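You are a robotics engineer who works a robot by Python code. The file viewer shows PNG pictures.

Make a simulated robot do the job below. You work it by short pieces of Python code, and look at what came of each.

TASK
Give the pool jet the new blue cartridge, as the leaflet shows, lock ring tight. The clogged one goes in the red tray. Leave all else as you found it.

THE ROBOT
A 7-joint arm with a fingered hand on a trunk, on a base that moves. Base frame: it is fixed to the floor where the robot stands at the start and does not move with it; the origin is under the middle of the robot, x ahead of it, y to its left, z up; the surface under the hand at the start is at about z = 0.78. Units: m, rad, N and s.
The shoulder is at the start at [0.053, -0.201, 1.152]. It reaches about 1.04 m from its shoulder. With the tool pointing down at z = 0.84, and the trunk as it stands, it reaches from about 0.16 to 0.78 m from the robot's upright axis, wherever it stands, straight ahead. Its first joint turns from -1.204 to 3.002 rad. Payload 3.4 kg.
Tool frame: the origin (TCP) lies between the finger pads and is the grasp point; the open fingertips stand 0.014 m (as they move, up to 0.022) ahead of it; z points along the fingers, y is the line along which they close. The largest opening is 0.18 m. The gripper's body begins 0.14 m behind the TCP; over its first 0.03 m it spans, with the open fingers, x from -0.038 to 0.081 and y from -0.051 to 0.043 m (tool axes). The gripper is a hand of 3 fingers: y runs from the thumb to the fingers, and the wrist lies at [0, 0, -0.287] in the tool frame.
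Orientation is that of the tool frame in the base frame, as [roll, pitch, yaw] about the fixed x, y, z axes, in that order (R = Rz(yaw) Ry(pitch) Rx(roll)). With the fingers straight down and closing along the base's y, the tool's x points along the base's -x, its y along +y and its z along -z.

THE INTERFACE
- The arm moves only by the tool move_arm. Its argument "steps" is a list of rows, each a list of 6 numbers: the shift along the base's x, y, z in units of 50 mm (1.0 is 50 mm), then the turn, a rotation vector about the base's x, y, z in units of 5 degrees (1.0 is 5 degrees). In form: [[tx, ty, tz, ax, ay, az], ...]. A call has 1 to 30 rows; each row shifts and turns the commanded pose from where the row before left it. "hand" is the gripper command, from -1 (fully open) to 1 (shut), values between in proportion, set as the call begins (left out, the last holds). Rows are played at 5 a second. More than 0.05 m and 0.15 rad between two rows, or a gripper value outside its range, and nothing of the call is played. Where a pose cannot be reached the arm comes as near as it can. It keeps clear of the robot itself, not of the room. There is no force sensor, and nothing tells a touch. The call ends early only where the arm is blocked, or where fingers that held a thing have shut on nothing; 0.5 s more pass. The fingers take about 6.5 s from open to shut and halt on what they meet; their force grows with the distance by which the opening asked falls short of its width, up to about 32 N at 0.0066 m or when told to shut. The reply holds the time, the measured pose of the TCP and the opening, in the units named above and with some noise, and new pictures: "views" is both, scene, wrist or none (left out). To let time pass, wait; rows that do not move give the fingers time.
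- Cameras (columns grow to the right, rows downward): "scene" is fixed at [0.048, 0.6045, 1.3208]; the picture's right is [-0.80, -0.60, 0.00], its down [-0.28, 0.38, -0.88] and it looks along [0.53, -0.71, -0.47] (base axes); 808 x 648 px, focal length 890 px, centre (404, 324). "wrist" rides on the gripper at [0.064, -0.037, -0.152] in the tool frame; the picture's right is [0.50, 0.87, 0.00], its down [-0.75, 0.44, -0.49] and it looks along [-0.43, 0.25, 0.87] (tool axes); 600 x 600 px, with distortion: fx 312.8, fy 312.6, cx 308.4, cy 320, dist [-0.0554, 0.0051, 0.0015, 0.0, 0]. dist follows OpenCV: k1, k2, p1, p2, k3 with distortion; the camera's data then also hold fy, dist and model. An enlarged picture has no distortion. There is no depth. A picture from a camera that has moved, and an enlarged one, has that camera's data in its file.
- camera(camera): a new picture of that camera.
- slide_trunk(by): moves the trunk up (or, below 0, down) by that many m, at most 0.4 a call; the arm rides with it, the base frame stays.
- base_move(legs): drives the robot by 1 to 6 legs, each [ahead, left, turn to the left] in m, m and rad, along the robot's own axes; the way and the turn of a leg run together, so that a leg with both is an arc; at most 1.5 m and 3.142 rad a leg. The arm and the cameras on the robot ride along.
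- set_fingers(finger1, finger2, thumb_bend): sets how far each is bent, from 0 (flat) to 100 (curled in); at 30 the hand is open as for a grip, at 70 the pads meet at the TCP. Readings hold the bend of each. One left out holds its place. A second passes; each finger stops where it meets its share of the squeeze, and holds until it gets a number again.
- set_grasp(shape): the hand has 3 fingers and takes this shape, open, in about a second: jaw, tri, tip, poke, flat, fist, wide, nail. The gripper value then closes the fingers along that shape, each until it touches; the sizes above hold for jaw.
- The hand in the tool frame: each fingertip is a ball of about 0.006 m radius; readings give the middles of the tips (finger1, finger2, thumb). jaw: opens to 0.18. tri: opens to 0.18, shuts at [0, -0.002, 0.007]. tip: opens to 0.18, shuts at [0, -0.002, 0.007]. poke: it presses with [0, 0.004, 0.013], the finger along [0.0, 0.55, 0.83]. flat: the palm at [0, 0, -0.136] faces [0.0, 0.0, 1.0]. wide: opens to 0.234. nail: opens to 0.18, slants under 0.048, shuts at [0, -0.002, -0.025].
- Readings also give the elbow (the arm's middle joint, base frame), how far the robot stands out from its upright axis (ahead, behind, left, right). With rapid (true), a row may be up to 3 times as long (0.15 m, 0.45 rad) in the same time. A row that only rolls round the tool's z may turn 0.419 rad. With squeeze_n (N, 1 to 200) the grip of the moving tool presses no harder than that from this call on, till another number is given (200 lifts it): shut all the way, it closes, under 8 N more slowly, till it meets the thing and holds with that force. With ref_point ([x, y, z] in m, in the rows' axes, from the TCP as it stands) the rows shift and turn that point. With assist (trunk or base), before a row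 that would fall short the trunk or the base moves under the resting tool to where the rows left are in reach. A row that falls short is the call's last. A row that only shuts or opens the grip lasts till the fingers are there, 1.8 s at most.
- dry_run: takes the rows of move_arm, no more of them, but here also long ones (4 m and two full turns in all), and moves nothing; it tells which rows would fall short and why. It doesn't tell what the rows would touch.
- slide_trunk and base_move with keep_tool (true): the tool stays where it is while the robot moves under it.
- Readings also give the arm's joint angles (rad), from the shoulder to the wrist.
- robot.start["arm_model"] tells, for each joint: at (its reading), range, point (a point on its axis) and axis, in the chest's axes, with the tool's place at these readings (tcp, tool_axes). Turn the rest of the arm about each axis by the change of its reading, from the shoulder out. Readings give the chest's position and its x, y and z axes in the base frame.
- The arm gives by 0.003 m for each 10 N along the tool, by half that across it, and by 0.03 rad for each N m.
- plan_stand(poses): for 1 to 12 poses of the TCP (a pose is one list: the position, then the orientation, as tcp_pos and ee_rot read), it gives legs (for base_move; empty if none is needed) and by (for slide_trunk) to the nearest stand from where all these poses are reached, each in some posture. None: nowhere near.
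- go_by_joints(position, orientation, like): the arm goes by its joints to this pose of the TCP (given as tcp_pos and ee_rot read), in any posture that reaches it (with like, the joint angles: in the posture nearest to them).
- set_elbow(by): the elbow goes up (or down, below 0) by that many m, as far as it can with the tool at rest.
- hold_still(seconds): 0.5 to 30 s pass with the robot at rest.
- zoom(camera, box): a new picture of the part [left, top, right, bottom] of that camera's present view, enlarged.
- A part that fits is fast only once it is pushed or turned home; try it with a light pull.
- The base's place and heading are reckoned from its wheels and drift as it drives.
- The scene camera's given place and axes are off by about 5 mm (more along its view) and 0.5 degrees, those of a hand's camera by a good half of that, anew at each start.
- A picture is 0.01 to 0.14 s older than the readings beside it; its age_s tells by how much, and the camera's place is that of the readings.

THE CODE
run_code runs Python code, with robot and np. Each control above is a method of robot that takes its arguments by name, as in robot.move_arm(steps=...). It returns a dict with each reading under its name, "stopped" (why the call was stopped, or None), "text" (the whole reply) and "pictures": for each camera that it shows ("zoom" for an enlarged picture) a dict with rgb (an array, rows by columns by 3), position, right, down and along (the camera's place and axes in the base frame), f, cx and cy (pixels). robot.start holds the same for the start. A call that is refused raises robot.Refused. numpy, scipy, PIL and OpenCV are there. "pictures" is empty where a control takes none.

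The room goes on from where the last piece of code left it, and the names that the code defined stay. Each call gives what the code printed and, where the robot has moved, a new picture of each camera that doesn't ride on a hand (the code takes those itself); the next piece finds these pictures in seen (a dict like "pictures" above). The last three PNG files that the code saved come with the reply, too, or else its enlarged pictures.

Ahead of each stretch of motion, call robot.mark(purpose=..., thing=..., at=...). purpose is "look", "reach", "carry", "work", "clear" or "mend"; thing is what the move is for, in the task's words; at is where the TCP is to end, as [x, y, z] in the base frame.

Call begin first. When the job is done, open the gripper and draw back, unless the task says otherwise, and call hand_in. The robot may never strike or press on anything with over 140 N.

Request:
begin()

```text
The code runs in /workdir/runs/start0.
t: 0.0
tcp_pos: [0.3079, 0.1912, 0.9695]
ee_rot: [3.141, -0.001, -3.141]
gripper_width: 0.1799
shape: jaw
bend: [30.0, 30.0, 30.0]
fingertips: [[0.0826, 0.0479, 0.0066], [-0.0819, 0.0481, 0.0062], [-0.0007, -0.0961, 0.0068]]
joint angles: [1.651, -0.124, -1.269, 1.731, -1.553, 1.878, -2.859]
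elbow: [0.4298, -0.1248, 1.1495]
trunk travel left (down, up): [-0.26, 0.282]
robot x, y, heading: [0.0008, 0.0035, 0.003]
stands out: [0.502, 0.255, 0.258, 0.268]
chest position: [0.039, -0.0002, 1.1543]
chest axes: [[0.9934, 0.0001, -0.115], [0.0, 1.0, 0.0008], [0.115, -0.0008, 0.9934]]
at 0 s; pictures: scene
```

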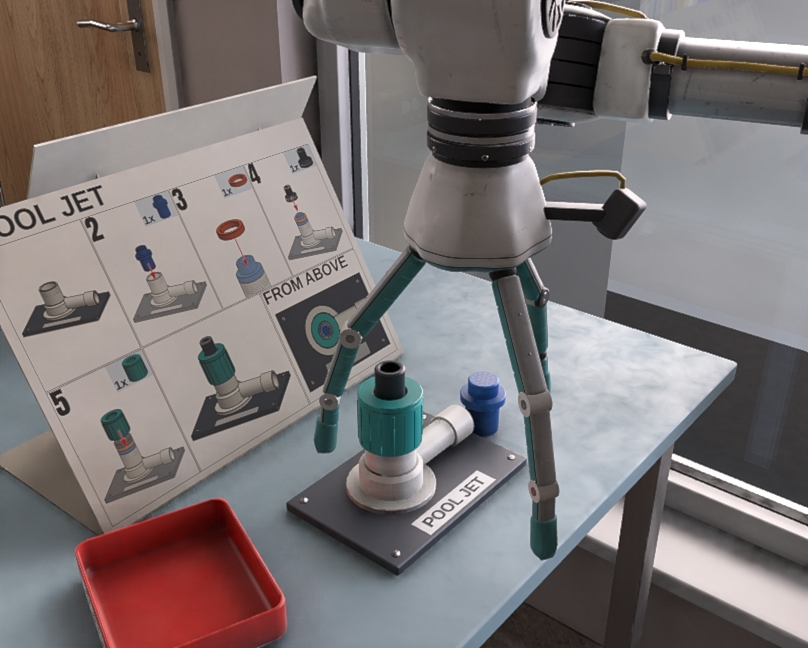

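```python
from PIL import Image
print(robot.start.keys())
for k,v in robot.start.items():
    if k not in('pictures',): print(k,v)
p=robot.start['pictures']
for k in p: print(k,{a:b for a,b in p[k].items() if a!='rgb'})
def save(pic,name):
    Image.fromarray(np.asarray(pic['rgb']).astype(np.uint8)).save(name)
z=robot.zoom(camera='scene',box=[0,130,220,350]); save(z['pictures']['zoom'],'a.png')
z=robot.zoom(camera='scene',box=[180,120,400,340]); save(z['pictures']['zoom'],'b.png')
z=robot.zoom(camera='scene',box=[40,300,300,530]); save(z['pictures']['zoom'],'c.png')
print({a:b for a,b in z['pictures']['zoom'].items() if a!='rgb'})
```

```text
dict_keys(['stopped', 'text', 't', 'tcp_pos', 'ee_rot', 'gripper_width', 'shape', 'bend', 'fingertips', 'joint angles', 'elbow', 'trunk travel left (down, up)', 'robot x, y, heading', 'stands out', 'chest position', 'chest axes', 'pictures', 'arm_model'])
stopped None
text t: 0.0
tcp_pos: [0.3079, 0.1912, 0.9695]
ee_rot: [3.141, -0.001, -3.141]
gripper_width: 0.1799
shape: jaw
bend: [30.0, 30.0, 30.0]
fingertips: [[0.0826, 0.0479, 0.0066], [-0.0819, 0.0481, 0.0062], [-0.0007, -0.0961, 0.0068]]
joint angles: [1.651, -0.124, -1.269, 1.731, -1.553, 1.878, -2.859]
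elbow: [0.4298, -0.1248, 1.1495]
trunk travel left (down, up): [-0.26, 0.282]
robot x, y, heading: [0.0008, 0.0035, 0.003]
stands out: [0.502, 0.255, 0.258, 0.268]
chest position: [0.039, -0.0002, 1.1543]
chest axes: [[0.9934, 0.0001, -0.115], [0.0, 1.0, 0.0008], [0.115, -0.0008, 0.9934]]
t 0.0
tcp_pos [0.3079, 0.1912, 0.9695]
ee_rot [3.141, -0.001, -3.141]
gripper_width 0.1799
shape jaw
bend [30.0, 30.0, 30.0]
fingertips [[0.0826, 0.0479, 0.0066], [-0.0819, 0.0481, 0.0062], [-0.0007, -0.0961, 0.0068]]
joint angles [1.651, -0.124, -1.269, 1.731, -1.553, 1.878, -2.859]
elbow [0.4298, -0.1248, 1.1495]
trunk travel left (down, up) [-0.26, 0.282]
robot x, y, heading [0.0008, 0.0035, 0.003]
stands out [0.502, 0.255, 0.258, 0.268]
chest position [0.039, -0.0002, 1.1543]
chest axes [[0.9934, 0.0001, -0.115], [0.0, 1.0, 0.0008], [0.115, -0.0008, 0.9934]]
arm_model {'at': [1.65178, -0.12427, -1.26816, 1.73189, -1.55387, 1.87867, -2.8585], 'range': [[-1.15192, 2.96706], [-0.40143, 2.56563], [-2.56563, 2.56563], [0.03491, 2.51327], [-2.86234, 2.86234], [-2.00713, 2.00713], [-3.00197, 3.00197]], 'point': [[0.0159, -0.1251, 0.0004], [0.0159, -0.2, 0.0004], [0.1301, -0.1857, 0.0101], [0.3918, -0.1219, 0.0418], [0.3883, -0.009, 0.0765], [0.2526, 0.1935, 0.134], [0.2591, 0.1935, 0.0794]], 'axis': [[-0.0001, -1.0, 0.0008], [0.0843, -0.0008, -0.9964], [0.9888, 0.124, 0.0836], [-0.0437, -0.2949, 0.9545], [-0.2997, 0.9153, 0.2691], [-0.9536, -0.2793, -0.1123], [0.1171, -0.0007, -0.9931]], 'slides': [False, False, False, False, False, False, False], 'tcp': [0.2863, 0.1933, -0.1512], 'tool_axes': [[-0.9931, 0.0001, -0.1171], [0.0002, 1.0, -0.0007], [0.1171, -0.0007, -0.9931]]}
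scene {'position': array([0.048 , 0.6045, 1.3208]), 'right': array([-0.8, -0.6,  0. ]), 'down': array([-0.2824,  0.3765, -0.8823]), 'along': array([ 0.5294, -0.7058, -0.4707]), 'f': 890.2, 'cx': 404.0, 'cy': 324.0, 'age_s': 0.047}
wrist {'position': array([0.245 , 0.1562, 1.1234]), 'right': array([-0.5006,  0.8657,  0.0015]), 'down': array([0.7544, 0.4355, 0.4911]), 'along': array([ 0.4245,  0.2469, -0.8711]), 'f': 312.8, 'cx': 308.4, 'cy': 320.0, 'fy': 312.6, 'dist': array([-0.0554,  0.0051,  0.0015,  0.    ,  0.    ]), 'model': 'radial', 'age_s': 0.032}
{'position': array([0.048 , 0.6045, 1.3208]), 'right': array([-0.8, -0.6,  0. ]), 'down': array([-0.2824,  0.3765, -0.8823]), 'along': array([ 0.5294, -0.7058, -0.4707]), 'f': 2508.0, 'cx': 1063.3, 'cy': 67.6, 'age_s': 0.047}
at 0 s; pictures: a.png, b.png, c.png
```

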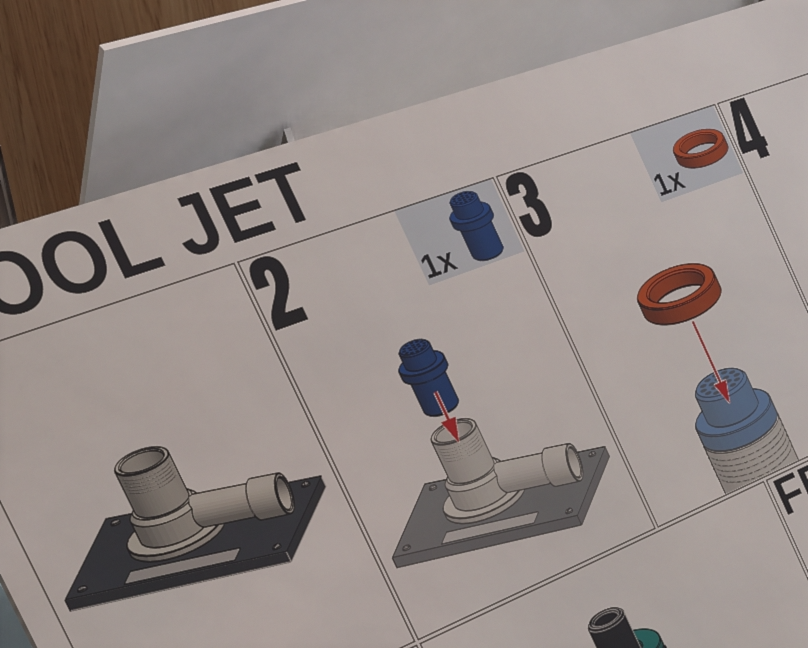

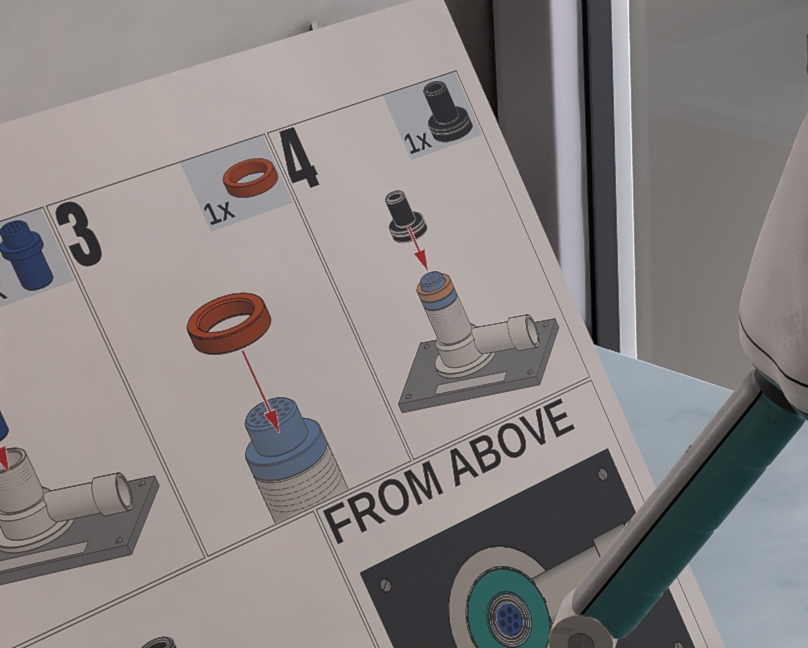

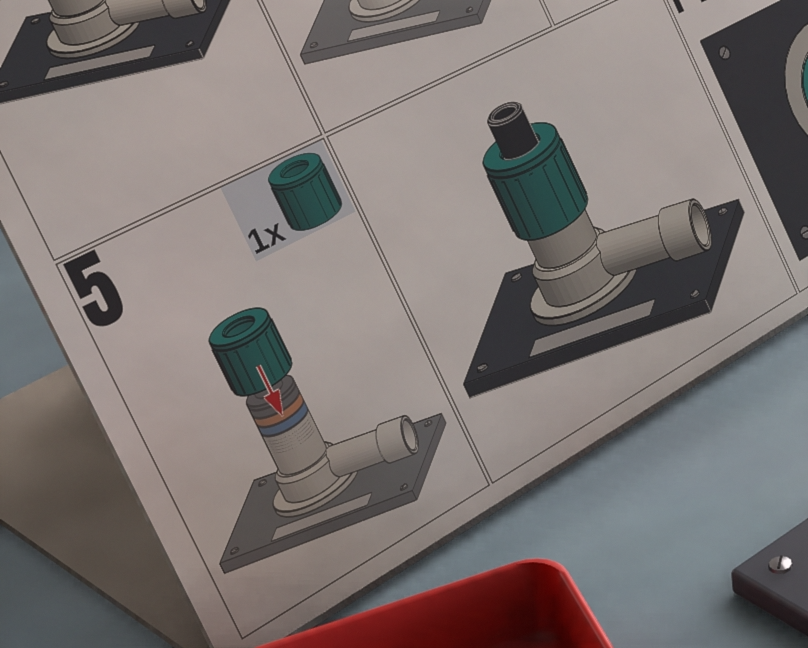

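```python
z=robot.zoom(camera='scene',box=[320,345,540,535]); save(z['pictures']['zoom'],'a.png'); Z0=z['pictures']['zoom']
z=robot.zoom(camera='scene',box=[255,250,405,400]); save(z['pictures']['zoom'],'b.png')
z=robot.camera(camera='wrist'); W0=z['pictures']['wrist']; save(W0,'c.png')
```

```text
at 0 s; pictures: a.png, b.png, c.png
```

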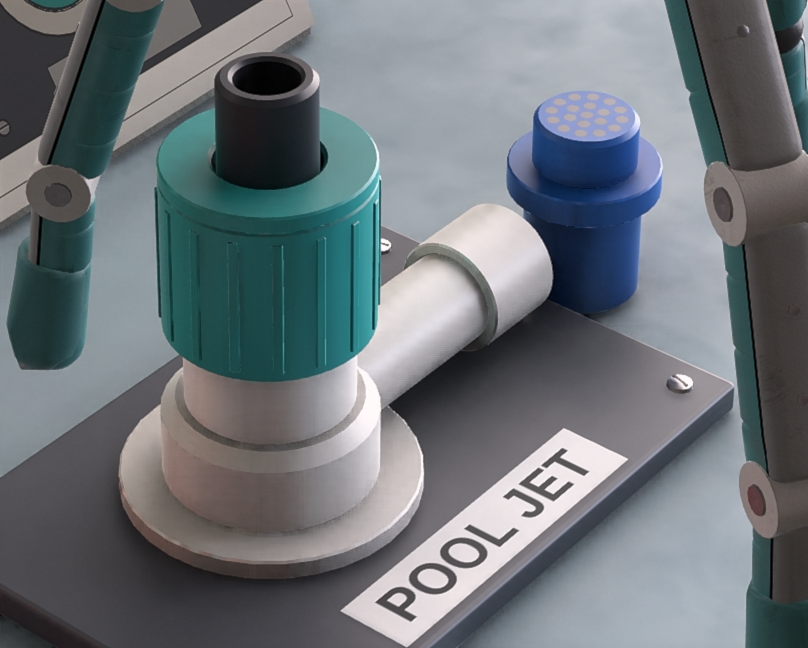

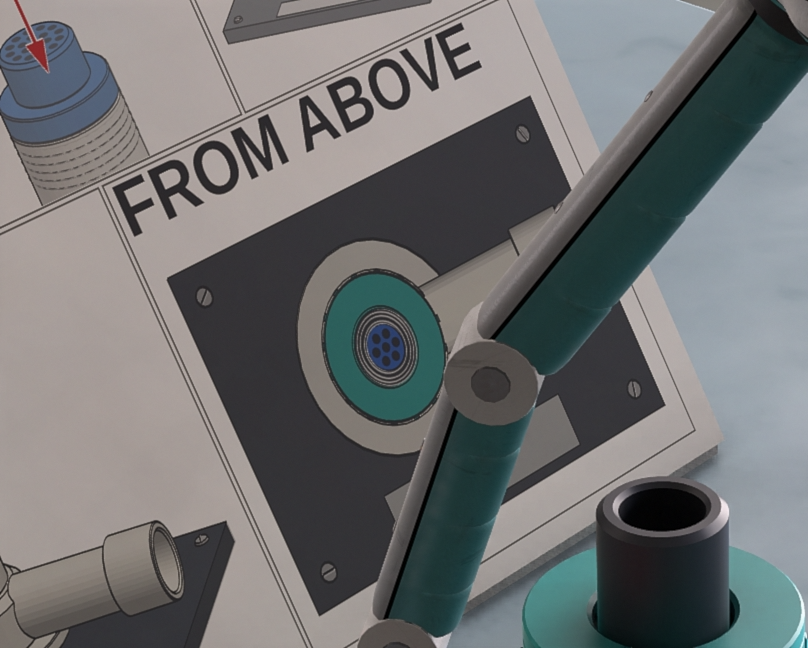

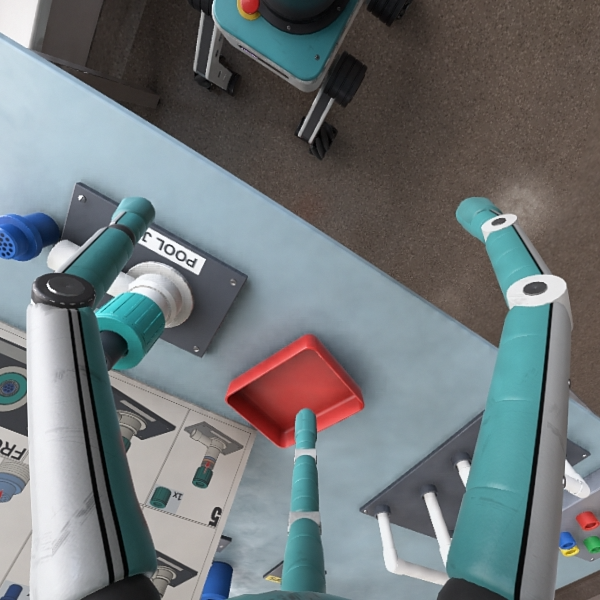

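```python
z=robot.zoom(camera='wrist',box=[150,450,300,600]); save(z['pictures']['zoom'],'a.png')
z=robot.zoom(camera='wrist',box=[340,340,600,600]); save(z['pictures']['zoom'],'b.png')
z=robot.zoom(camera='wrist',box=[0,150,260,410]); save(z['pictures']['zoom'],'c.png'); WZ0=z['pictures']['zoom']
print({a:b for a,b in WZ0.items() if a!='rgb'}, WZ0['rgb'].shape)
```

```text
{'position': array([0.245 , 0.1562, 1.1234]), 'right': array([-0.5006,  0.8657,  0.0015]), 'down': array([0.7544, 0.4355, 0.4911]), 'along': array([ 0.4245,  0.2469, -0.8711]), 'f': 661.0, 'cx': 702.5, 'cy': 394.0, 'age_s': 0.032} (600, 600, 3)
at 0 s; pictures: a.png, b.png, c.png
```

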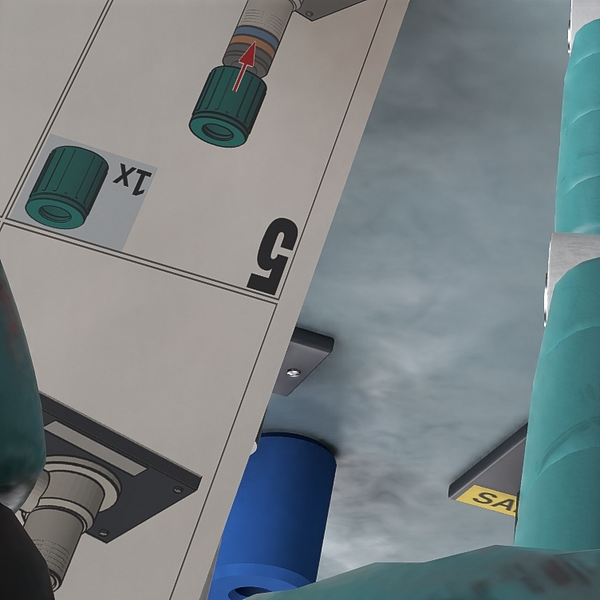

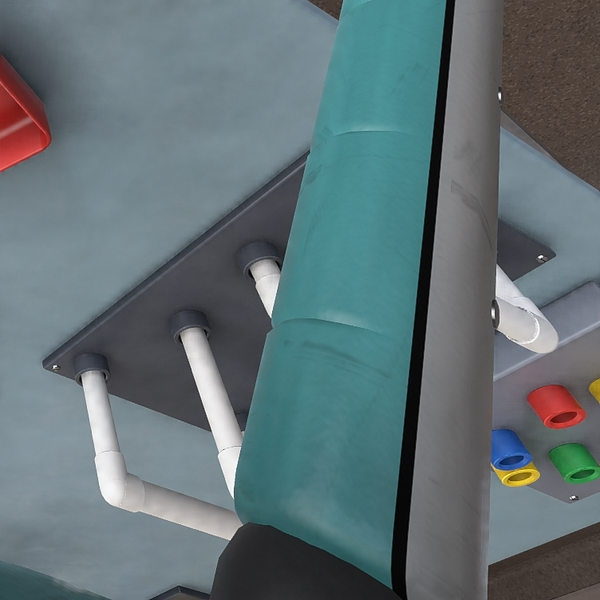

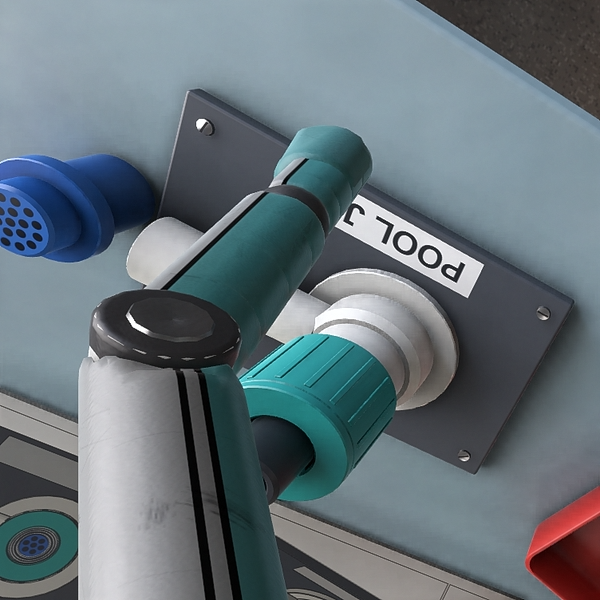

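```python
import cv2
from scipy.spatial.transform import Rotation as Rot
from scipy.optimize import least_squares
def ray(pic,u,v):
    if 'dist' in pic:
        K=np.array([[pic['f'],0,pic['cx']],[0,pic['fy'],pic['cy']],[0,0,1]])
        x,y=cv2.undistortPoints(np.array([[[u,v]]],float),K,np.array(pic['dist']))[0,0]
    else:
        x=(u-pic['cx'])/pic['f']; y=(v-pic['cy'])/pic['f']
    d=pic['along']+x*pic['right']+y*pic['down']
    return np.array(pic['position']),d/np.linalg.norm(d)
def proj(pic,P):
    P=np.atleast_2d(P)-pic['position']
    x=P@pic['right'];y=P@pic['down'];z=P@pic['along']
    if 'dist' in pic:
        K=np.array([[pic['f'],0,pic['cx']],[0,pic['fy'],pic['cy']],[0,0,1]])
        return cv2.projectPoints(np.c_[x,y,z],np.zeros(3),np.zeros(3),K,np.array(pic['dist']))[0][:,0]
    return np.c_[pic['cx']+pic['f']*x/z,pic['cy']+pic['f']*y/z]
def onz(pic,u,v,z):
    o,d=ray(pic,u,v); return o+d*(z-o[2])/d[2]
def tri(*obs):
    A=np.zeros((3,3));b=np.zeros(3);rs=[]
    for pic,u,v in obs:
        o,d=ray(pic,u,v);M=np.eye(3)-np.outer(d,d);A+=M;b+=M@o;rs.append((M,o))
    P=np.linalg.solve(A,b)
    return P.round(4),[round(float(np.linalg.norm(M@(P-o))),4) for M,o in rs]
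np.set_printoptions(precision=4,suppress=True,linewidth=160)
S0=robot.start['pictures']['scene']
def zoom(cam,box,name=None):
    z=robot.zoom(camera=cam,box=[int(b) for b in box])['pictures']['zoom']
    if name: save(z,name)
    return z
Z1=zoom('scene',[275,440,445,580],'a.png')
Z2=zoom('scene',[60,470,300,648],'b.png')
Z3=zoom('scene',[322,355,457,463],'c.png')
print(tri((Z0,679,383),(WZ0,204,126)))
print(tri((S0,396,553),(WZ0,543,313)))
print(tri((S0,304,499),(WZ0,463,455)))
print('cart top',tri((Z0,586,115),(WZ0,17,221)))
print('label',tri((Z0,341,610),(WZ0,468,297)))
```

```text
(array([ 0.3914, -0.021 ,  0.7983]), [0.0039, 0.0039])
(array([0.4005, 0.1502, 0.7964]), [0.0032, 0.0032])
(array([0.508 , 0.1457, 0.7983]), [0.0021, 0.0021])
cart top (array([ 0.4395, -0.0456,  0.8584]), [0.0025, 0.0025])
label (array([0.4117, 0.1128, 0.7966]), [0.0032, 0.0032])
at 0 s; pictures: a.png, b.png, c.png
```

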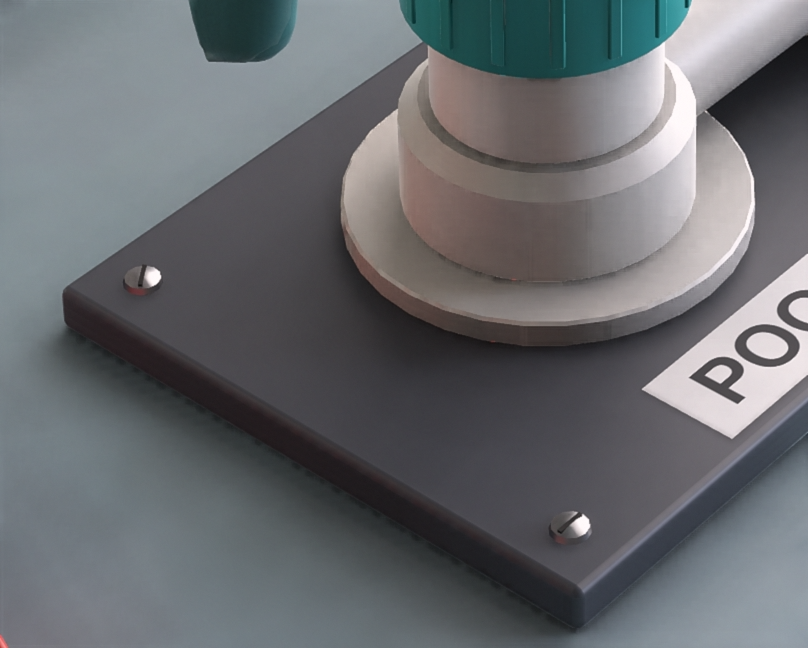

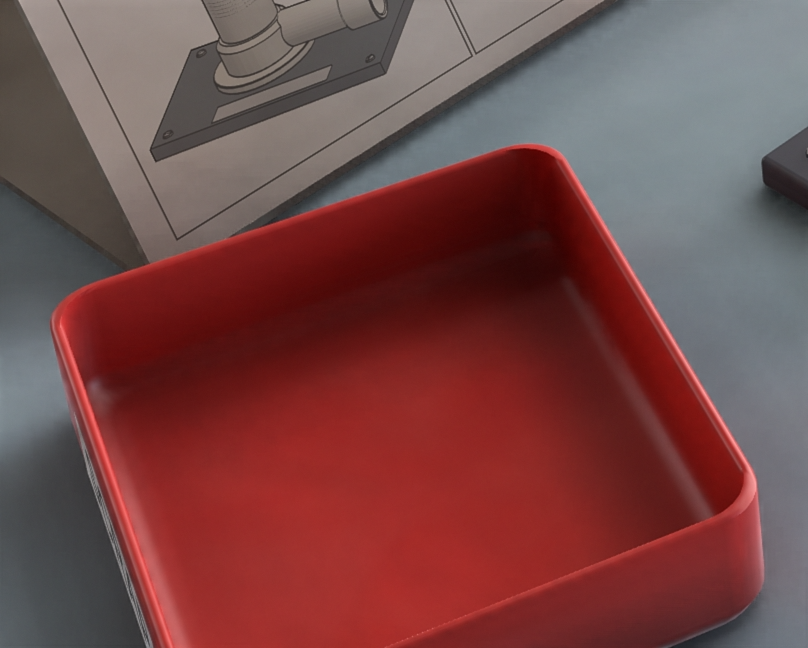

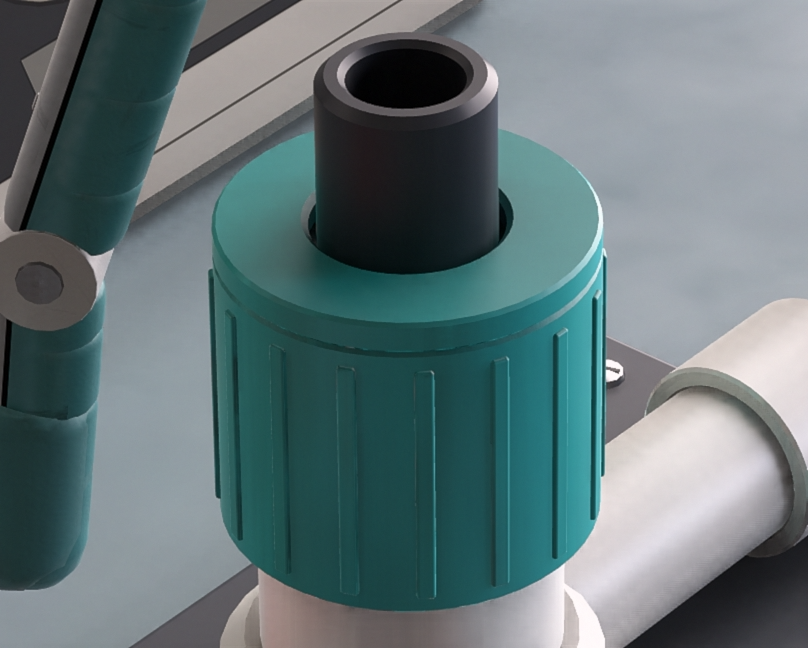

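```python
zp=0.794
print('plate corners',onz(Z1,64,291,zp),onz(Z1,582,590,zp),onz(Z0,734,384,zp))
def heightat(pic,u,v,xy):
    o,d=ray(pic,u,v); t=np.dot(np.array(xy)-o[:2],d[:2])/np.dot(d[:2],d[:2]); P=o+t*d
    return P[2], np.cross(d[:2]/np.linalg.norm(d[:2]),P[:2]-xy)
c=onz(Z1,582,590,zp); print('plate bottom',heightat(Z1,581,629,c[:2]))
# flange top centre
L=onz(Z1,342,202,zp+0.004);R=onz(Z1,754,196,zp+.004);print(L,R,np.linalg.norm(L-R)); C=(L+R)/2;print(C)
def sect(pic,uL,uR,v,xy):
    z,off=heightat(pic,(uL+uR)/2,v,xy)
    P=np.r_[xy,z]; dist=np.dot(P-pic['position'],pic['along'])
    return round(z,4),round(float(off),4),round((uR-uL)*dist/pic['f'],4)
print('nozzle top',sect(Z3,314,498,78,C[:2]))
print('nozzle bore',sect(Z3,346,466,78,C[:2]))
print('ring top',sect(Z3,212,604,222,C[:2]))
print('ring hole',sect(Z3,302,514,218,C[:2]))
print('ring bottom',sect(Z3,220,600,502,C[:2]))
print('neck',sect(Z3,259,564,600,C[:2]))
Cc=onz(Z0,585,283,0.782);print(Cc)
print('cart top',sect(Z0,533,640,117,Cc[:2]))
print('cart flange top',sect(Z0,507,662,164,Cc[:2]))
print('cart flange bot',sect(Z0,507,662,186,Cc[:2]))
for uv in [(55,310),(545,142),(757,490)]: print(onz(Z2,*uv,0.82))
for uv in [(227,400),(309,335),(365,404),(286,449)]: print(onz(W0,*uv,0.82))
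print('leaflet base',onz(S0,104,533,.782),onz(S0,402,357,.782),onz(W0,254,432,.782))
print('table edge',onz(S0,736,366,.782),onz(S0,465,640,.782),onz(S0,360,239,.782))
```

```text
plate corners [0.5181 0.1566 0.794 ] [0.3862 0.1612 0.794 ] [ 0.377  -0.0349  0.794 ]
plate bottom (np.float64(0.7846533132957311), array(0.0002))
[0.4889 0.1061 0.798 ] [0.4235 0.0546 0.798 ] 0.08320270073008644
[0.4562 0.0804 0.798 ]
nozzle top (np.float64(0.9232), 0.0003, np.float64(0.0267))
nozzle bore (np.float64(0.9232), 0.0003, np.float64(0.0174))
ring top (np.float64(0.8985), 0.0002, np.float64(0.0577))
ring hole (np.float64(0.8992), 0.0002, np.float64(0.0312))
ring bottom (np.float64(0.8484), 0.0002, np.float64(0.0577))
neck (np.float64(0.8301), 0.0001, np.float64(0.0468))
[ 0.4474 -0.0671  0.782 ]
cart top (np.float64(0.8421), 0.0021, np.float64(0.0321))
cart flange top (np.float64(0.8254), 0.002, np.float64(0.0469))
cart flange bot (np.float64(0.8175), 0.0016, np.float64(0.0471))
[0.5926 0.3221 0.82  ]
[0.545  0.2075 0.82  ]
[0.4166 0.263  0.82  ]
[0.5503 0.21   0.82  ]
[0.4096 0.2527 0.82  ]
[0.4657 0.3707 0.82  ]
[0.5973 0.3225 0.82  ]
leaflet base [0.6304 0.2745 0.782 ] [ 0.6053 -0.1345  0.782 ] [0.6308 0.2803 0.782 ]
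table edge [ 0.277  -0.3544  0.782 ] [0.3053 0.183  0.782 ] [ 0.8788 -0.3883  0.782 ]
at 0 s; pictures: none, as the robot has not moved
```

```python
r=robot.camera(camera='wrist'); print(r['text'])
D=np.deg2rad(5)
for a in [-4.5,-5.0,-5.5,-6.0]:
    rows=[[0.147/.05/10,-0.111/.05/10,0,0,0,a/D/10]]*10+[[0,0,-0.085/.05,0,0,0]]
    d=robot.dry_run(steps=rows); print(a,d['text'])
print(d.keys())
Z4=zoom('scene',[280,230,600,580],'a.png')
Z5=zoom('scene',[290,380,370,460],'b.png')
Z6=zoom('scene',[500,475,590,565],'c.png')
```

```text
taken
-4.5 every row is in reach
fingertips at the last pose, as now bent (base frame): [[0.424, -0.01, 0.878], [0.389, 0.152, 0.878], [0.548, 0.102, 0.878]]
-5.0 every row is in reach
fingertips at the last pose, as now bent (base frame): [[0.384, 0.016, 0.878], [0.431, 0.175, 0.878], [0.546, 0.054, 0.878]]
-5.5 every row is in reach
fingertips at the last pose, as now bent (base frame): [[0.361, 0.057, 0.878], [0.479, 0.174, 0.878], [0.522, 0.013, 0.878]]
-6.0 every row is in reach
fingertips at the last pose, as now bent (base frame): [[0.361, 0.104, 0.878], [0.52, 0.151, 0.878], [0.481, -0.011, 0.878]]
dict_keys(['stopped', 'text', 'every row is in reach', 'fingertips at the last pose, as now bent (base frame)', 'pictures'])
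at 0 s; pictures: scene, a.png, b.png, c.png
```

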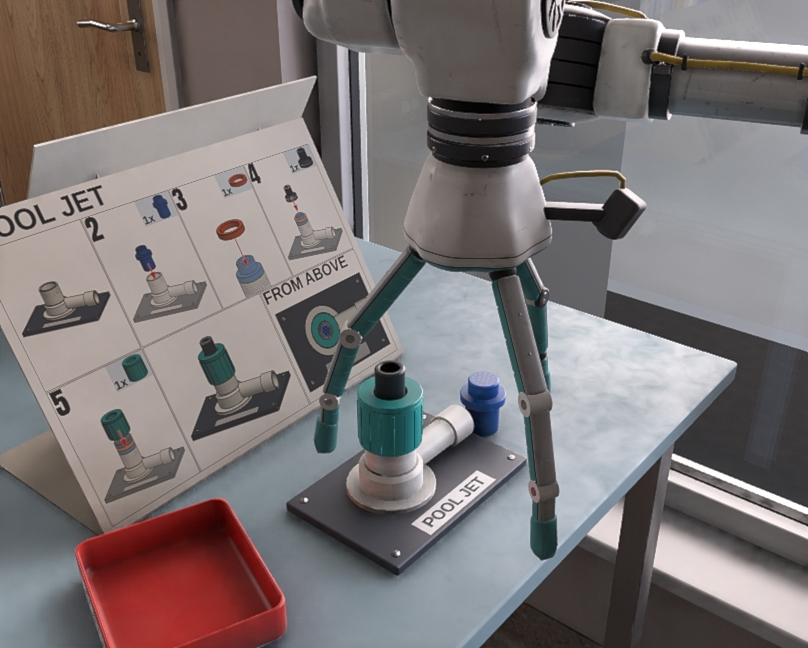

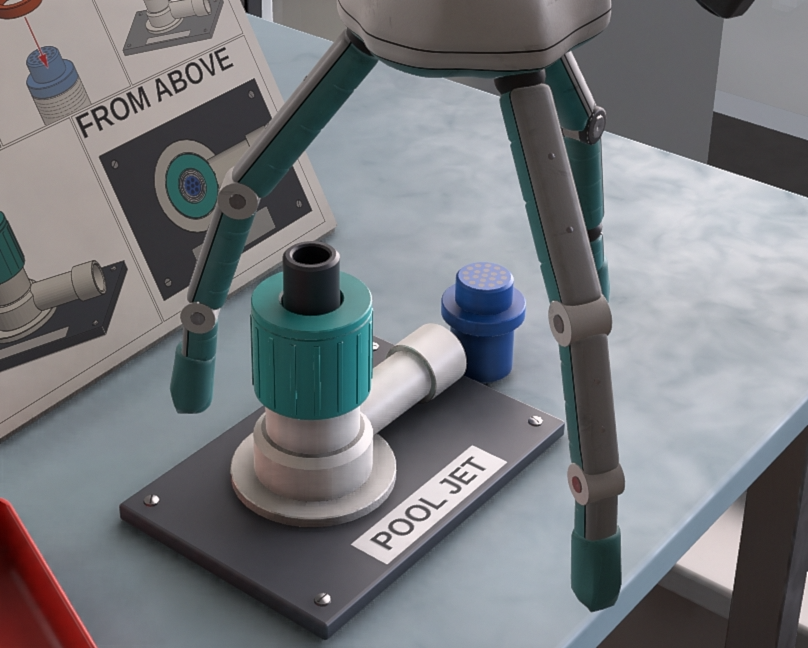

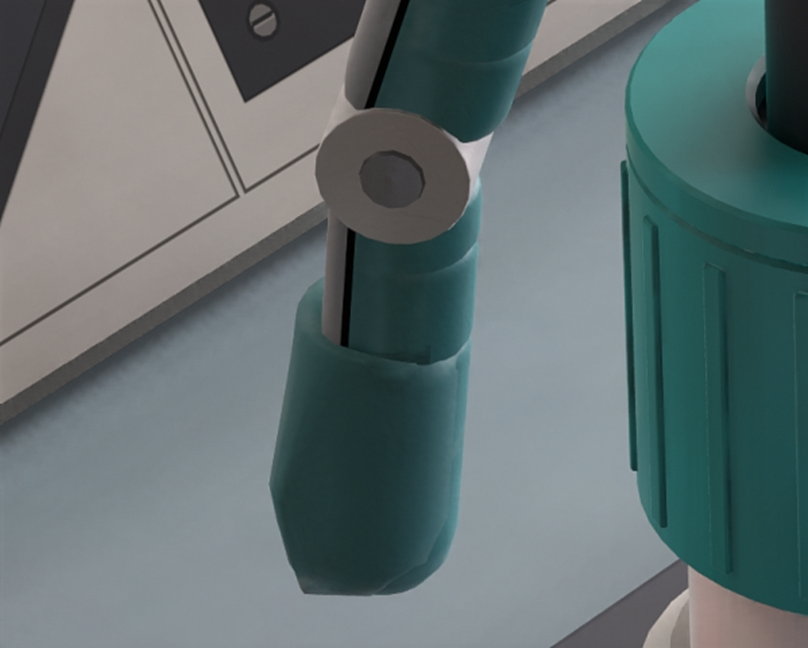

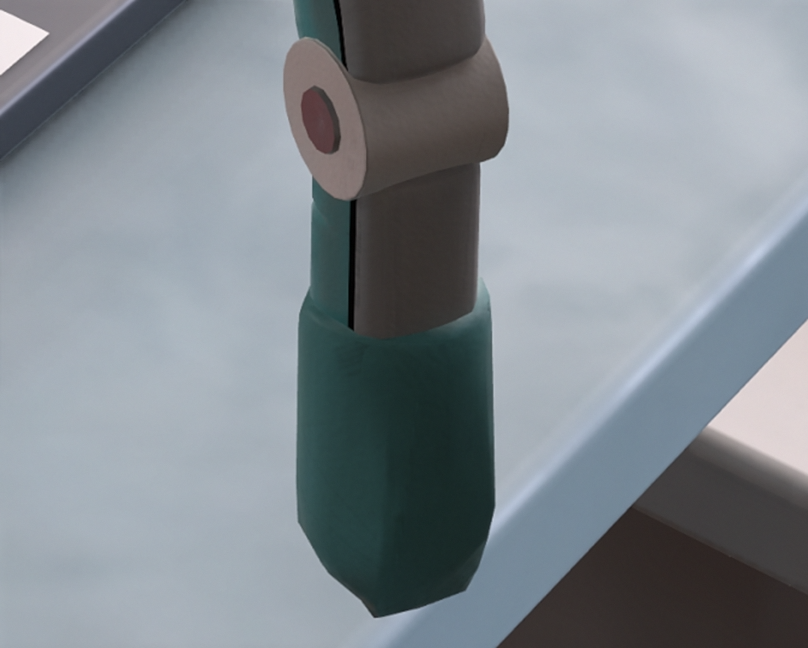

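```python
cmd={'p':np.array(robot.start['tcp_pos'],float),'psi':0.0}
LOG=[];PICS={}
def hv(w): return float(np.clip(1-2*w/0.18,-1,1))
def show(r):
    print('t',r.get('t'),'stop',r['stopped'],'tcp',r['tcp_pos'],'rot',r['ee_rot'],'w',r['gripper_width'])
    print('   cmd',cmd['p'],'psi',round(cmd['psi'],3),'yawcmd',round((cmd['psi']+2*np.pi)%(2*np.pi)-np.pi,3),'q',r['joint angles'])
    print('   tips',r['fingertips'],'bend',r['bend'])
def path(wps,**kw):
    # wps: list of (pos, psi, nrows)
    rows=[];p=cmd['p'].copy();s=cmd['psi']
    for P,S,n in wps:
        P=p if P is None else np.array(P,float); S=s if S is None else S
        rows+=[[*((P-p)/n/.05),0,0,(S-s)/n/D]]*n; p=P;s=S
    rows=[[float(x) for x in r] for r in rows]
    r=robot.move_arm(steps=rows,**kw)
    cmd['p']=p;cmd['psi']=s;LOG.append((dict(cmd),r));show(r)
    if r['stopped']: print(r['text'])
    return r
robot.mark(purpose='reach',thing='lock ring',at=[0.455,0.080,0.885])
r1=path([([0.41,0.115,0.975],-3.0,21)],hand=hv(0.09),views='both')
PICS['w1']=r1['pictures']['wrist'];save(PICS['w1'],'a.png')
```

```text
t 5.6 stop None tcp [0.4085, 0.1163, 0.9768] rot [-3.139, 0.005, 0.142] w 0.0897
   cmd [0.41  0.115 0.975] psi -3.0 yawcmd 0.142 q [1.932, 0.18, -1.553, 1.703, -1.319, 1.599, -0.183]
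   tips [[0.0439, 0.0253, 0.0071], [-0.0447, 0.0259, 0.0063], [-0.0004, -0.0506, 0.0069]] bend [50.0, 50.0, 50.0]
at 6 s; pictures: scene, a.png
```

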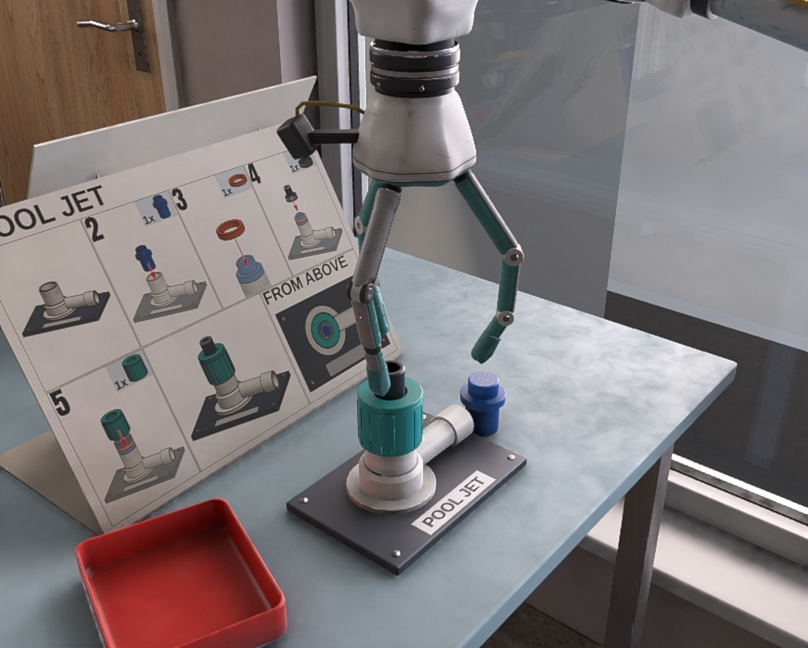

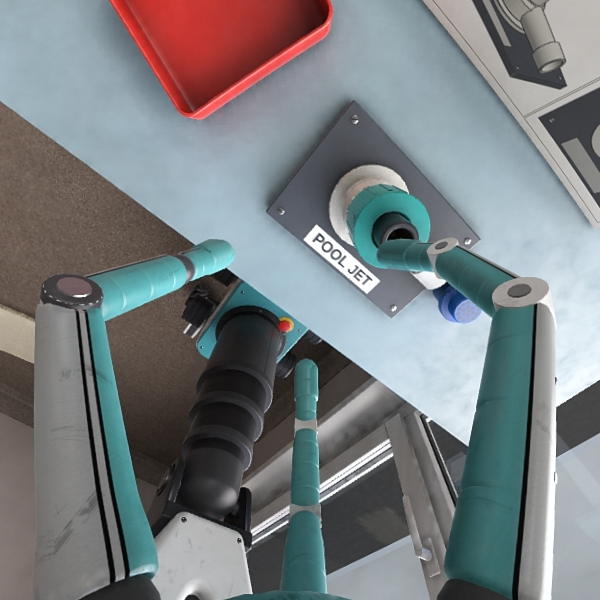

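```python
PICS['w1z']=zoom('wrist',[255,90,495,330],'a.png')
PICS['w1z2']=zoom('wrist',[335,165,445,275],'b.png')
PICS['s1z']=zoom('scene',[335,235,555,411],'c.png')
for k in ['w1','w1z','w1z2']: print({a:b for a,b in PICS[k].items() if a!='rgb'})
```

```text
{'position': array([0.467 , 0.1619, 1.13  ]), 'right': array([ 0.6186, -0.7857, -0.0049]), 'down': array([-0.682 , -0.5399,  0.4934]), 'along': array([-0.3903, -0.3018, -0.8698]), 'f': 312.8, 'cx': 308.4, 'cy': 320.0, 'fy': 312.6, 'dist': array([-0.0554,  0.0051,  0.0015,  0.    ,  0.    ]), 'model': 'radial', 'age_s': 0.038}
{'position': array([0.467 , 0.1619, 1.13  ]), 'right': array([ 0.6186, -0.7857, -0.0049]), 'down': array([-0.682 , -0.5399,  0.4934]), 'along': array([-0.3903, -0.3018, -0.8698]), 'f': 740.2, 'cx': 132.3, 'cy': 576.1, 'age_s': 0.038}
{'position': array([0.467 , 0.1619, 1.13  ]), 'right': array([ 0.6186, -0.7857, -0.0049]), 'down': array([-0.682 , -0.5399,  0.4934]), 'along': array([-0.3903, -0.3018, -0.8698]), 'f': 1640.3, 'cx': -137.8, 'cy': 836.4, 'age_s': 0.038}
at 6 s; pictures: a.png, b.png, c.png
```

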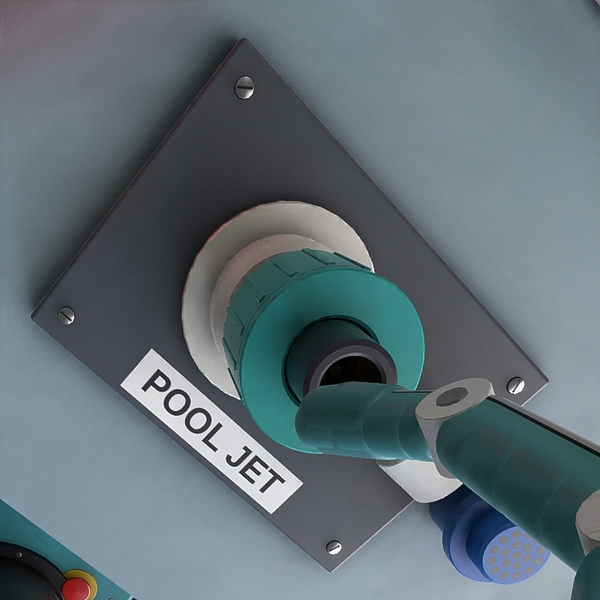

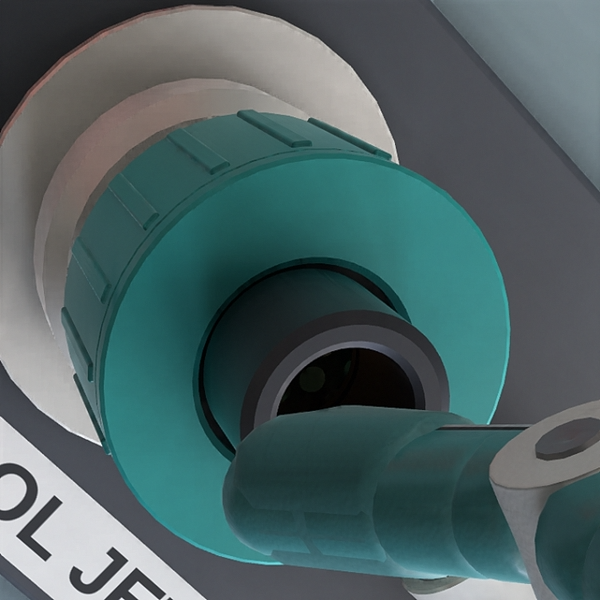

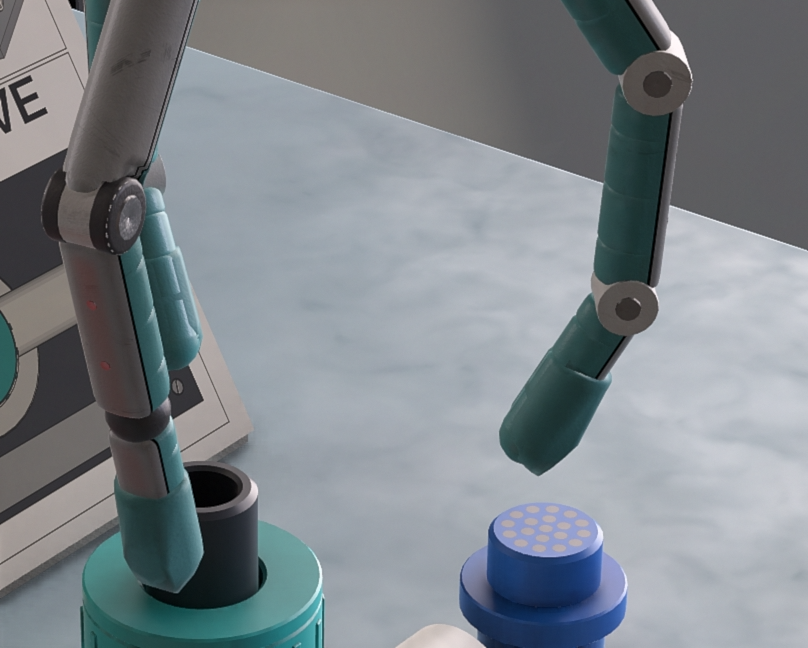

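```python
print('nozzle top',tri((Z3,406,73),(PICS['w1z2'],347,414)))
print('ring top',tri((Z3,408,218),(PICS['w1z2'],305,362)))
w=PICS['w1z']
print(tri((w,334,548),(WZ0,204,126)),tri((w,66,316),(WZ0,543,313)),tri((w,245,88),(WZ0,463,455)),tri((w,513,556),(WZ0,17,221)))
r2=path([([0.455,0.079,0.958],-6.05,21)],views='both')
PICS['w2']=r2['pictures']['wrist'];save(PICS['w2'],'a.png')
```

```text
nozzle top (array([0.4596, 0.0783, 0.9214]), [0.0012, 0.0012])
ring top (array([0.46  , 0.0781, 0.896 ]), [0.0015, 0.0015])
(array([ 0.3946, -0.0203,  0.8008]), [0.0009, 0.0009]) (array([0.4019, 0.1498, 0.8007]), [0.0011, 0.0011]) (array([0.5093, 0.1448, 0.8001]), [0.001, 0.001]) (array([ 0.45  , -0.0552,  0.8493]), [0.0016, 0.0016])
t 10.3 stop None tcp [0.4535, 0.0821, 0.9595] rot [3.136, 0.0, -2.907] w 0.0897
   cmd [0.455 0.079 0.958] psi -6.05 yawcmd -2.908 q [2.15, 0.243, -1.89, 1.682, -1.129, 1.34, 2.651]
   tips [[0.0439, 0.0253, 0.0071], [-0.0447, 0.0259, 0.0063], [-0.0004, -0.0506, 0.0069]] bend [50.0, 50.0, 50.0]
at 10 s; pictures: scene, a.png
```

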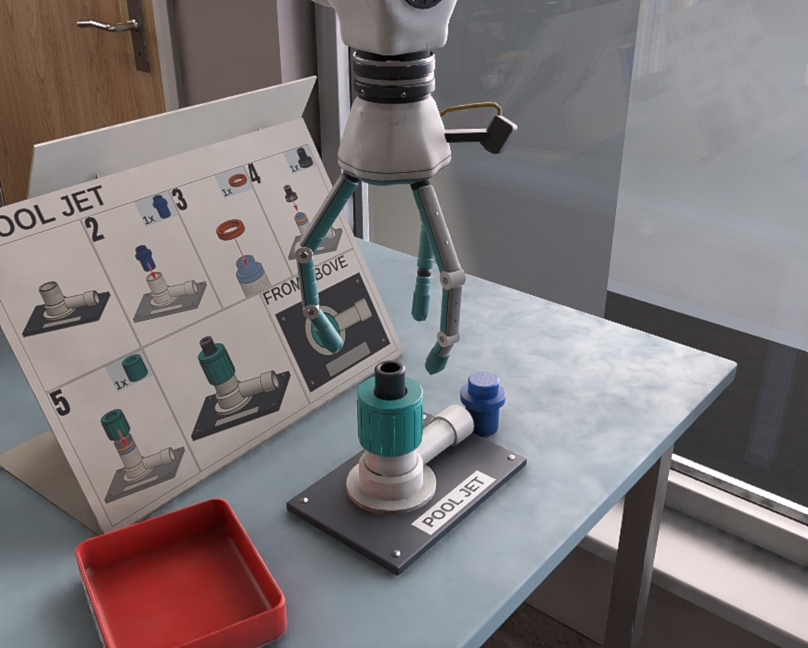

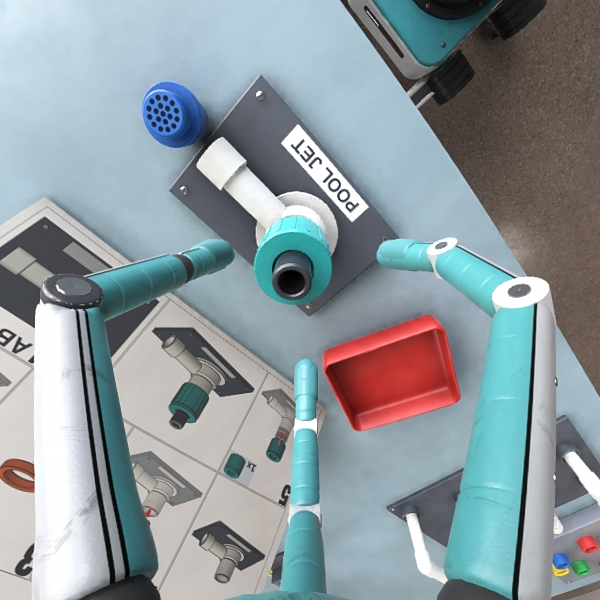

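```python
print(r2['text'])
PICS['w2z']=zoom('wrist',[135,60,405,330],'a.png')
PICS['w2z2']=zoom('wrist',[243,210,343,310],'b.png')
PICS['w2z3']=zoom('wrist',[125,65,225,165],'c.png')
PICS['s2z']=zoom('scene',[285,235,505,411])
for k in ['w2','w2z']: print({a:b for a,b in PICS[k].items() if a!='rgb'})
```

```text
t: 10.3
tcp_pos: [0.4535, 0.0821, 0.9595]
ee_rot: [3.136, 0.0, -2.907]
gripper_width: 0.0897
shape: jaw
bend: [50.0, 50.0, 50.0]
fingertips: [[0.0439, 0.0253, 0.0071], [-0.0447, 0.0259, 0.0063], [-0.0004, -0.0506, 0.0069]]
joint angles: [2.15, 0.243, -1.89, 1.682, -1.129, 1.34, 2.651]
elbow: [0.399, -0.2631, 1.3165]
joints allow a turn about the tool's z of: [0.873, -5.76]
trunk travel left (down, up): [-0.26, 0.282]
robot x, y, heading: [0.0008, 0.0035, 0.003]
stands out: [0.566, 0.255, 0.238, 0.337]
chest position: [0.0379, -0.0033, 1.1539]
chest axes: [[0.9933, 0.0003, -0.1152], [0.0, 1.0, 0.0022], [0.1152, -0.0022, 0.9933]]
{'position': array([0.4012, 0.0306, 1.1123]), 'right': array([-0.6881,  0.7256,  0.0063]), 'down': array([0.6335, 0.5964, 0.4929]), 'along': array([ 0.3539,  0.3431, -0.87  ]), 'f': 312.8, 'cx': 308.4, 'cy': 320.0, 'fy': 312.6, 'dist': array([-0.0554,  0.0051,  0.0015,  0.    ,  0.    ]), 'model': 'radial', 'age_s': 0.043}
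{'position': array([0.4012, 0.0306, 1.1123]), 'right': array([-0.6881,  0.7256,  0.0063]), 'down': array([0.6335, 0.5964, 0.4929]), 'along': array([ 0.3539,  0.3431, -0.87  ]), 'f': 653.8, 'cx': 386.5, 'cy': 578.9, 'age_s': 0.043}
at 10 s; pictures: a.png, b.png, c.png
```

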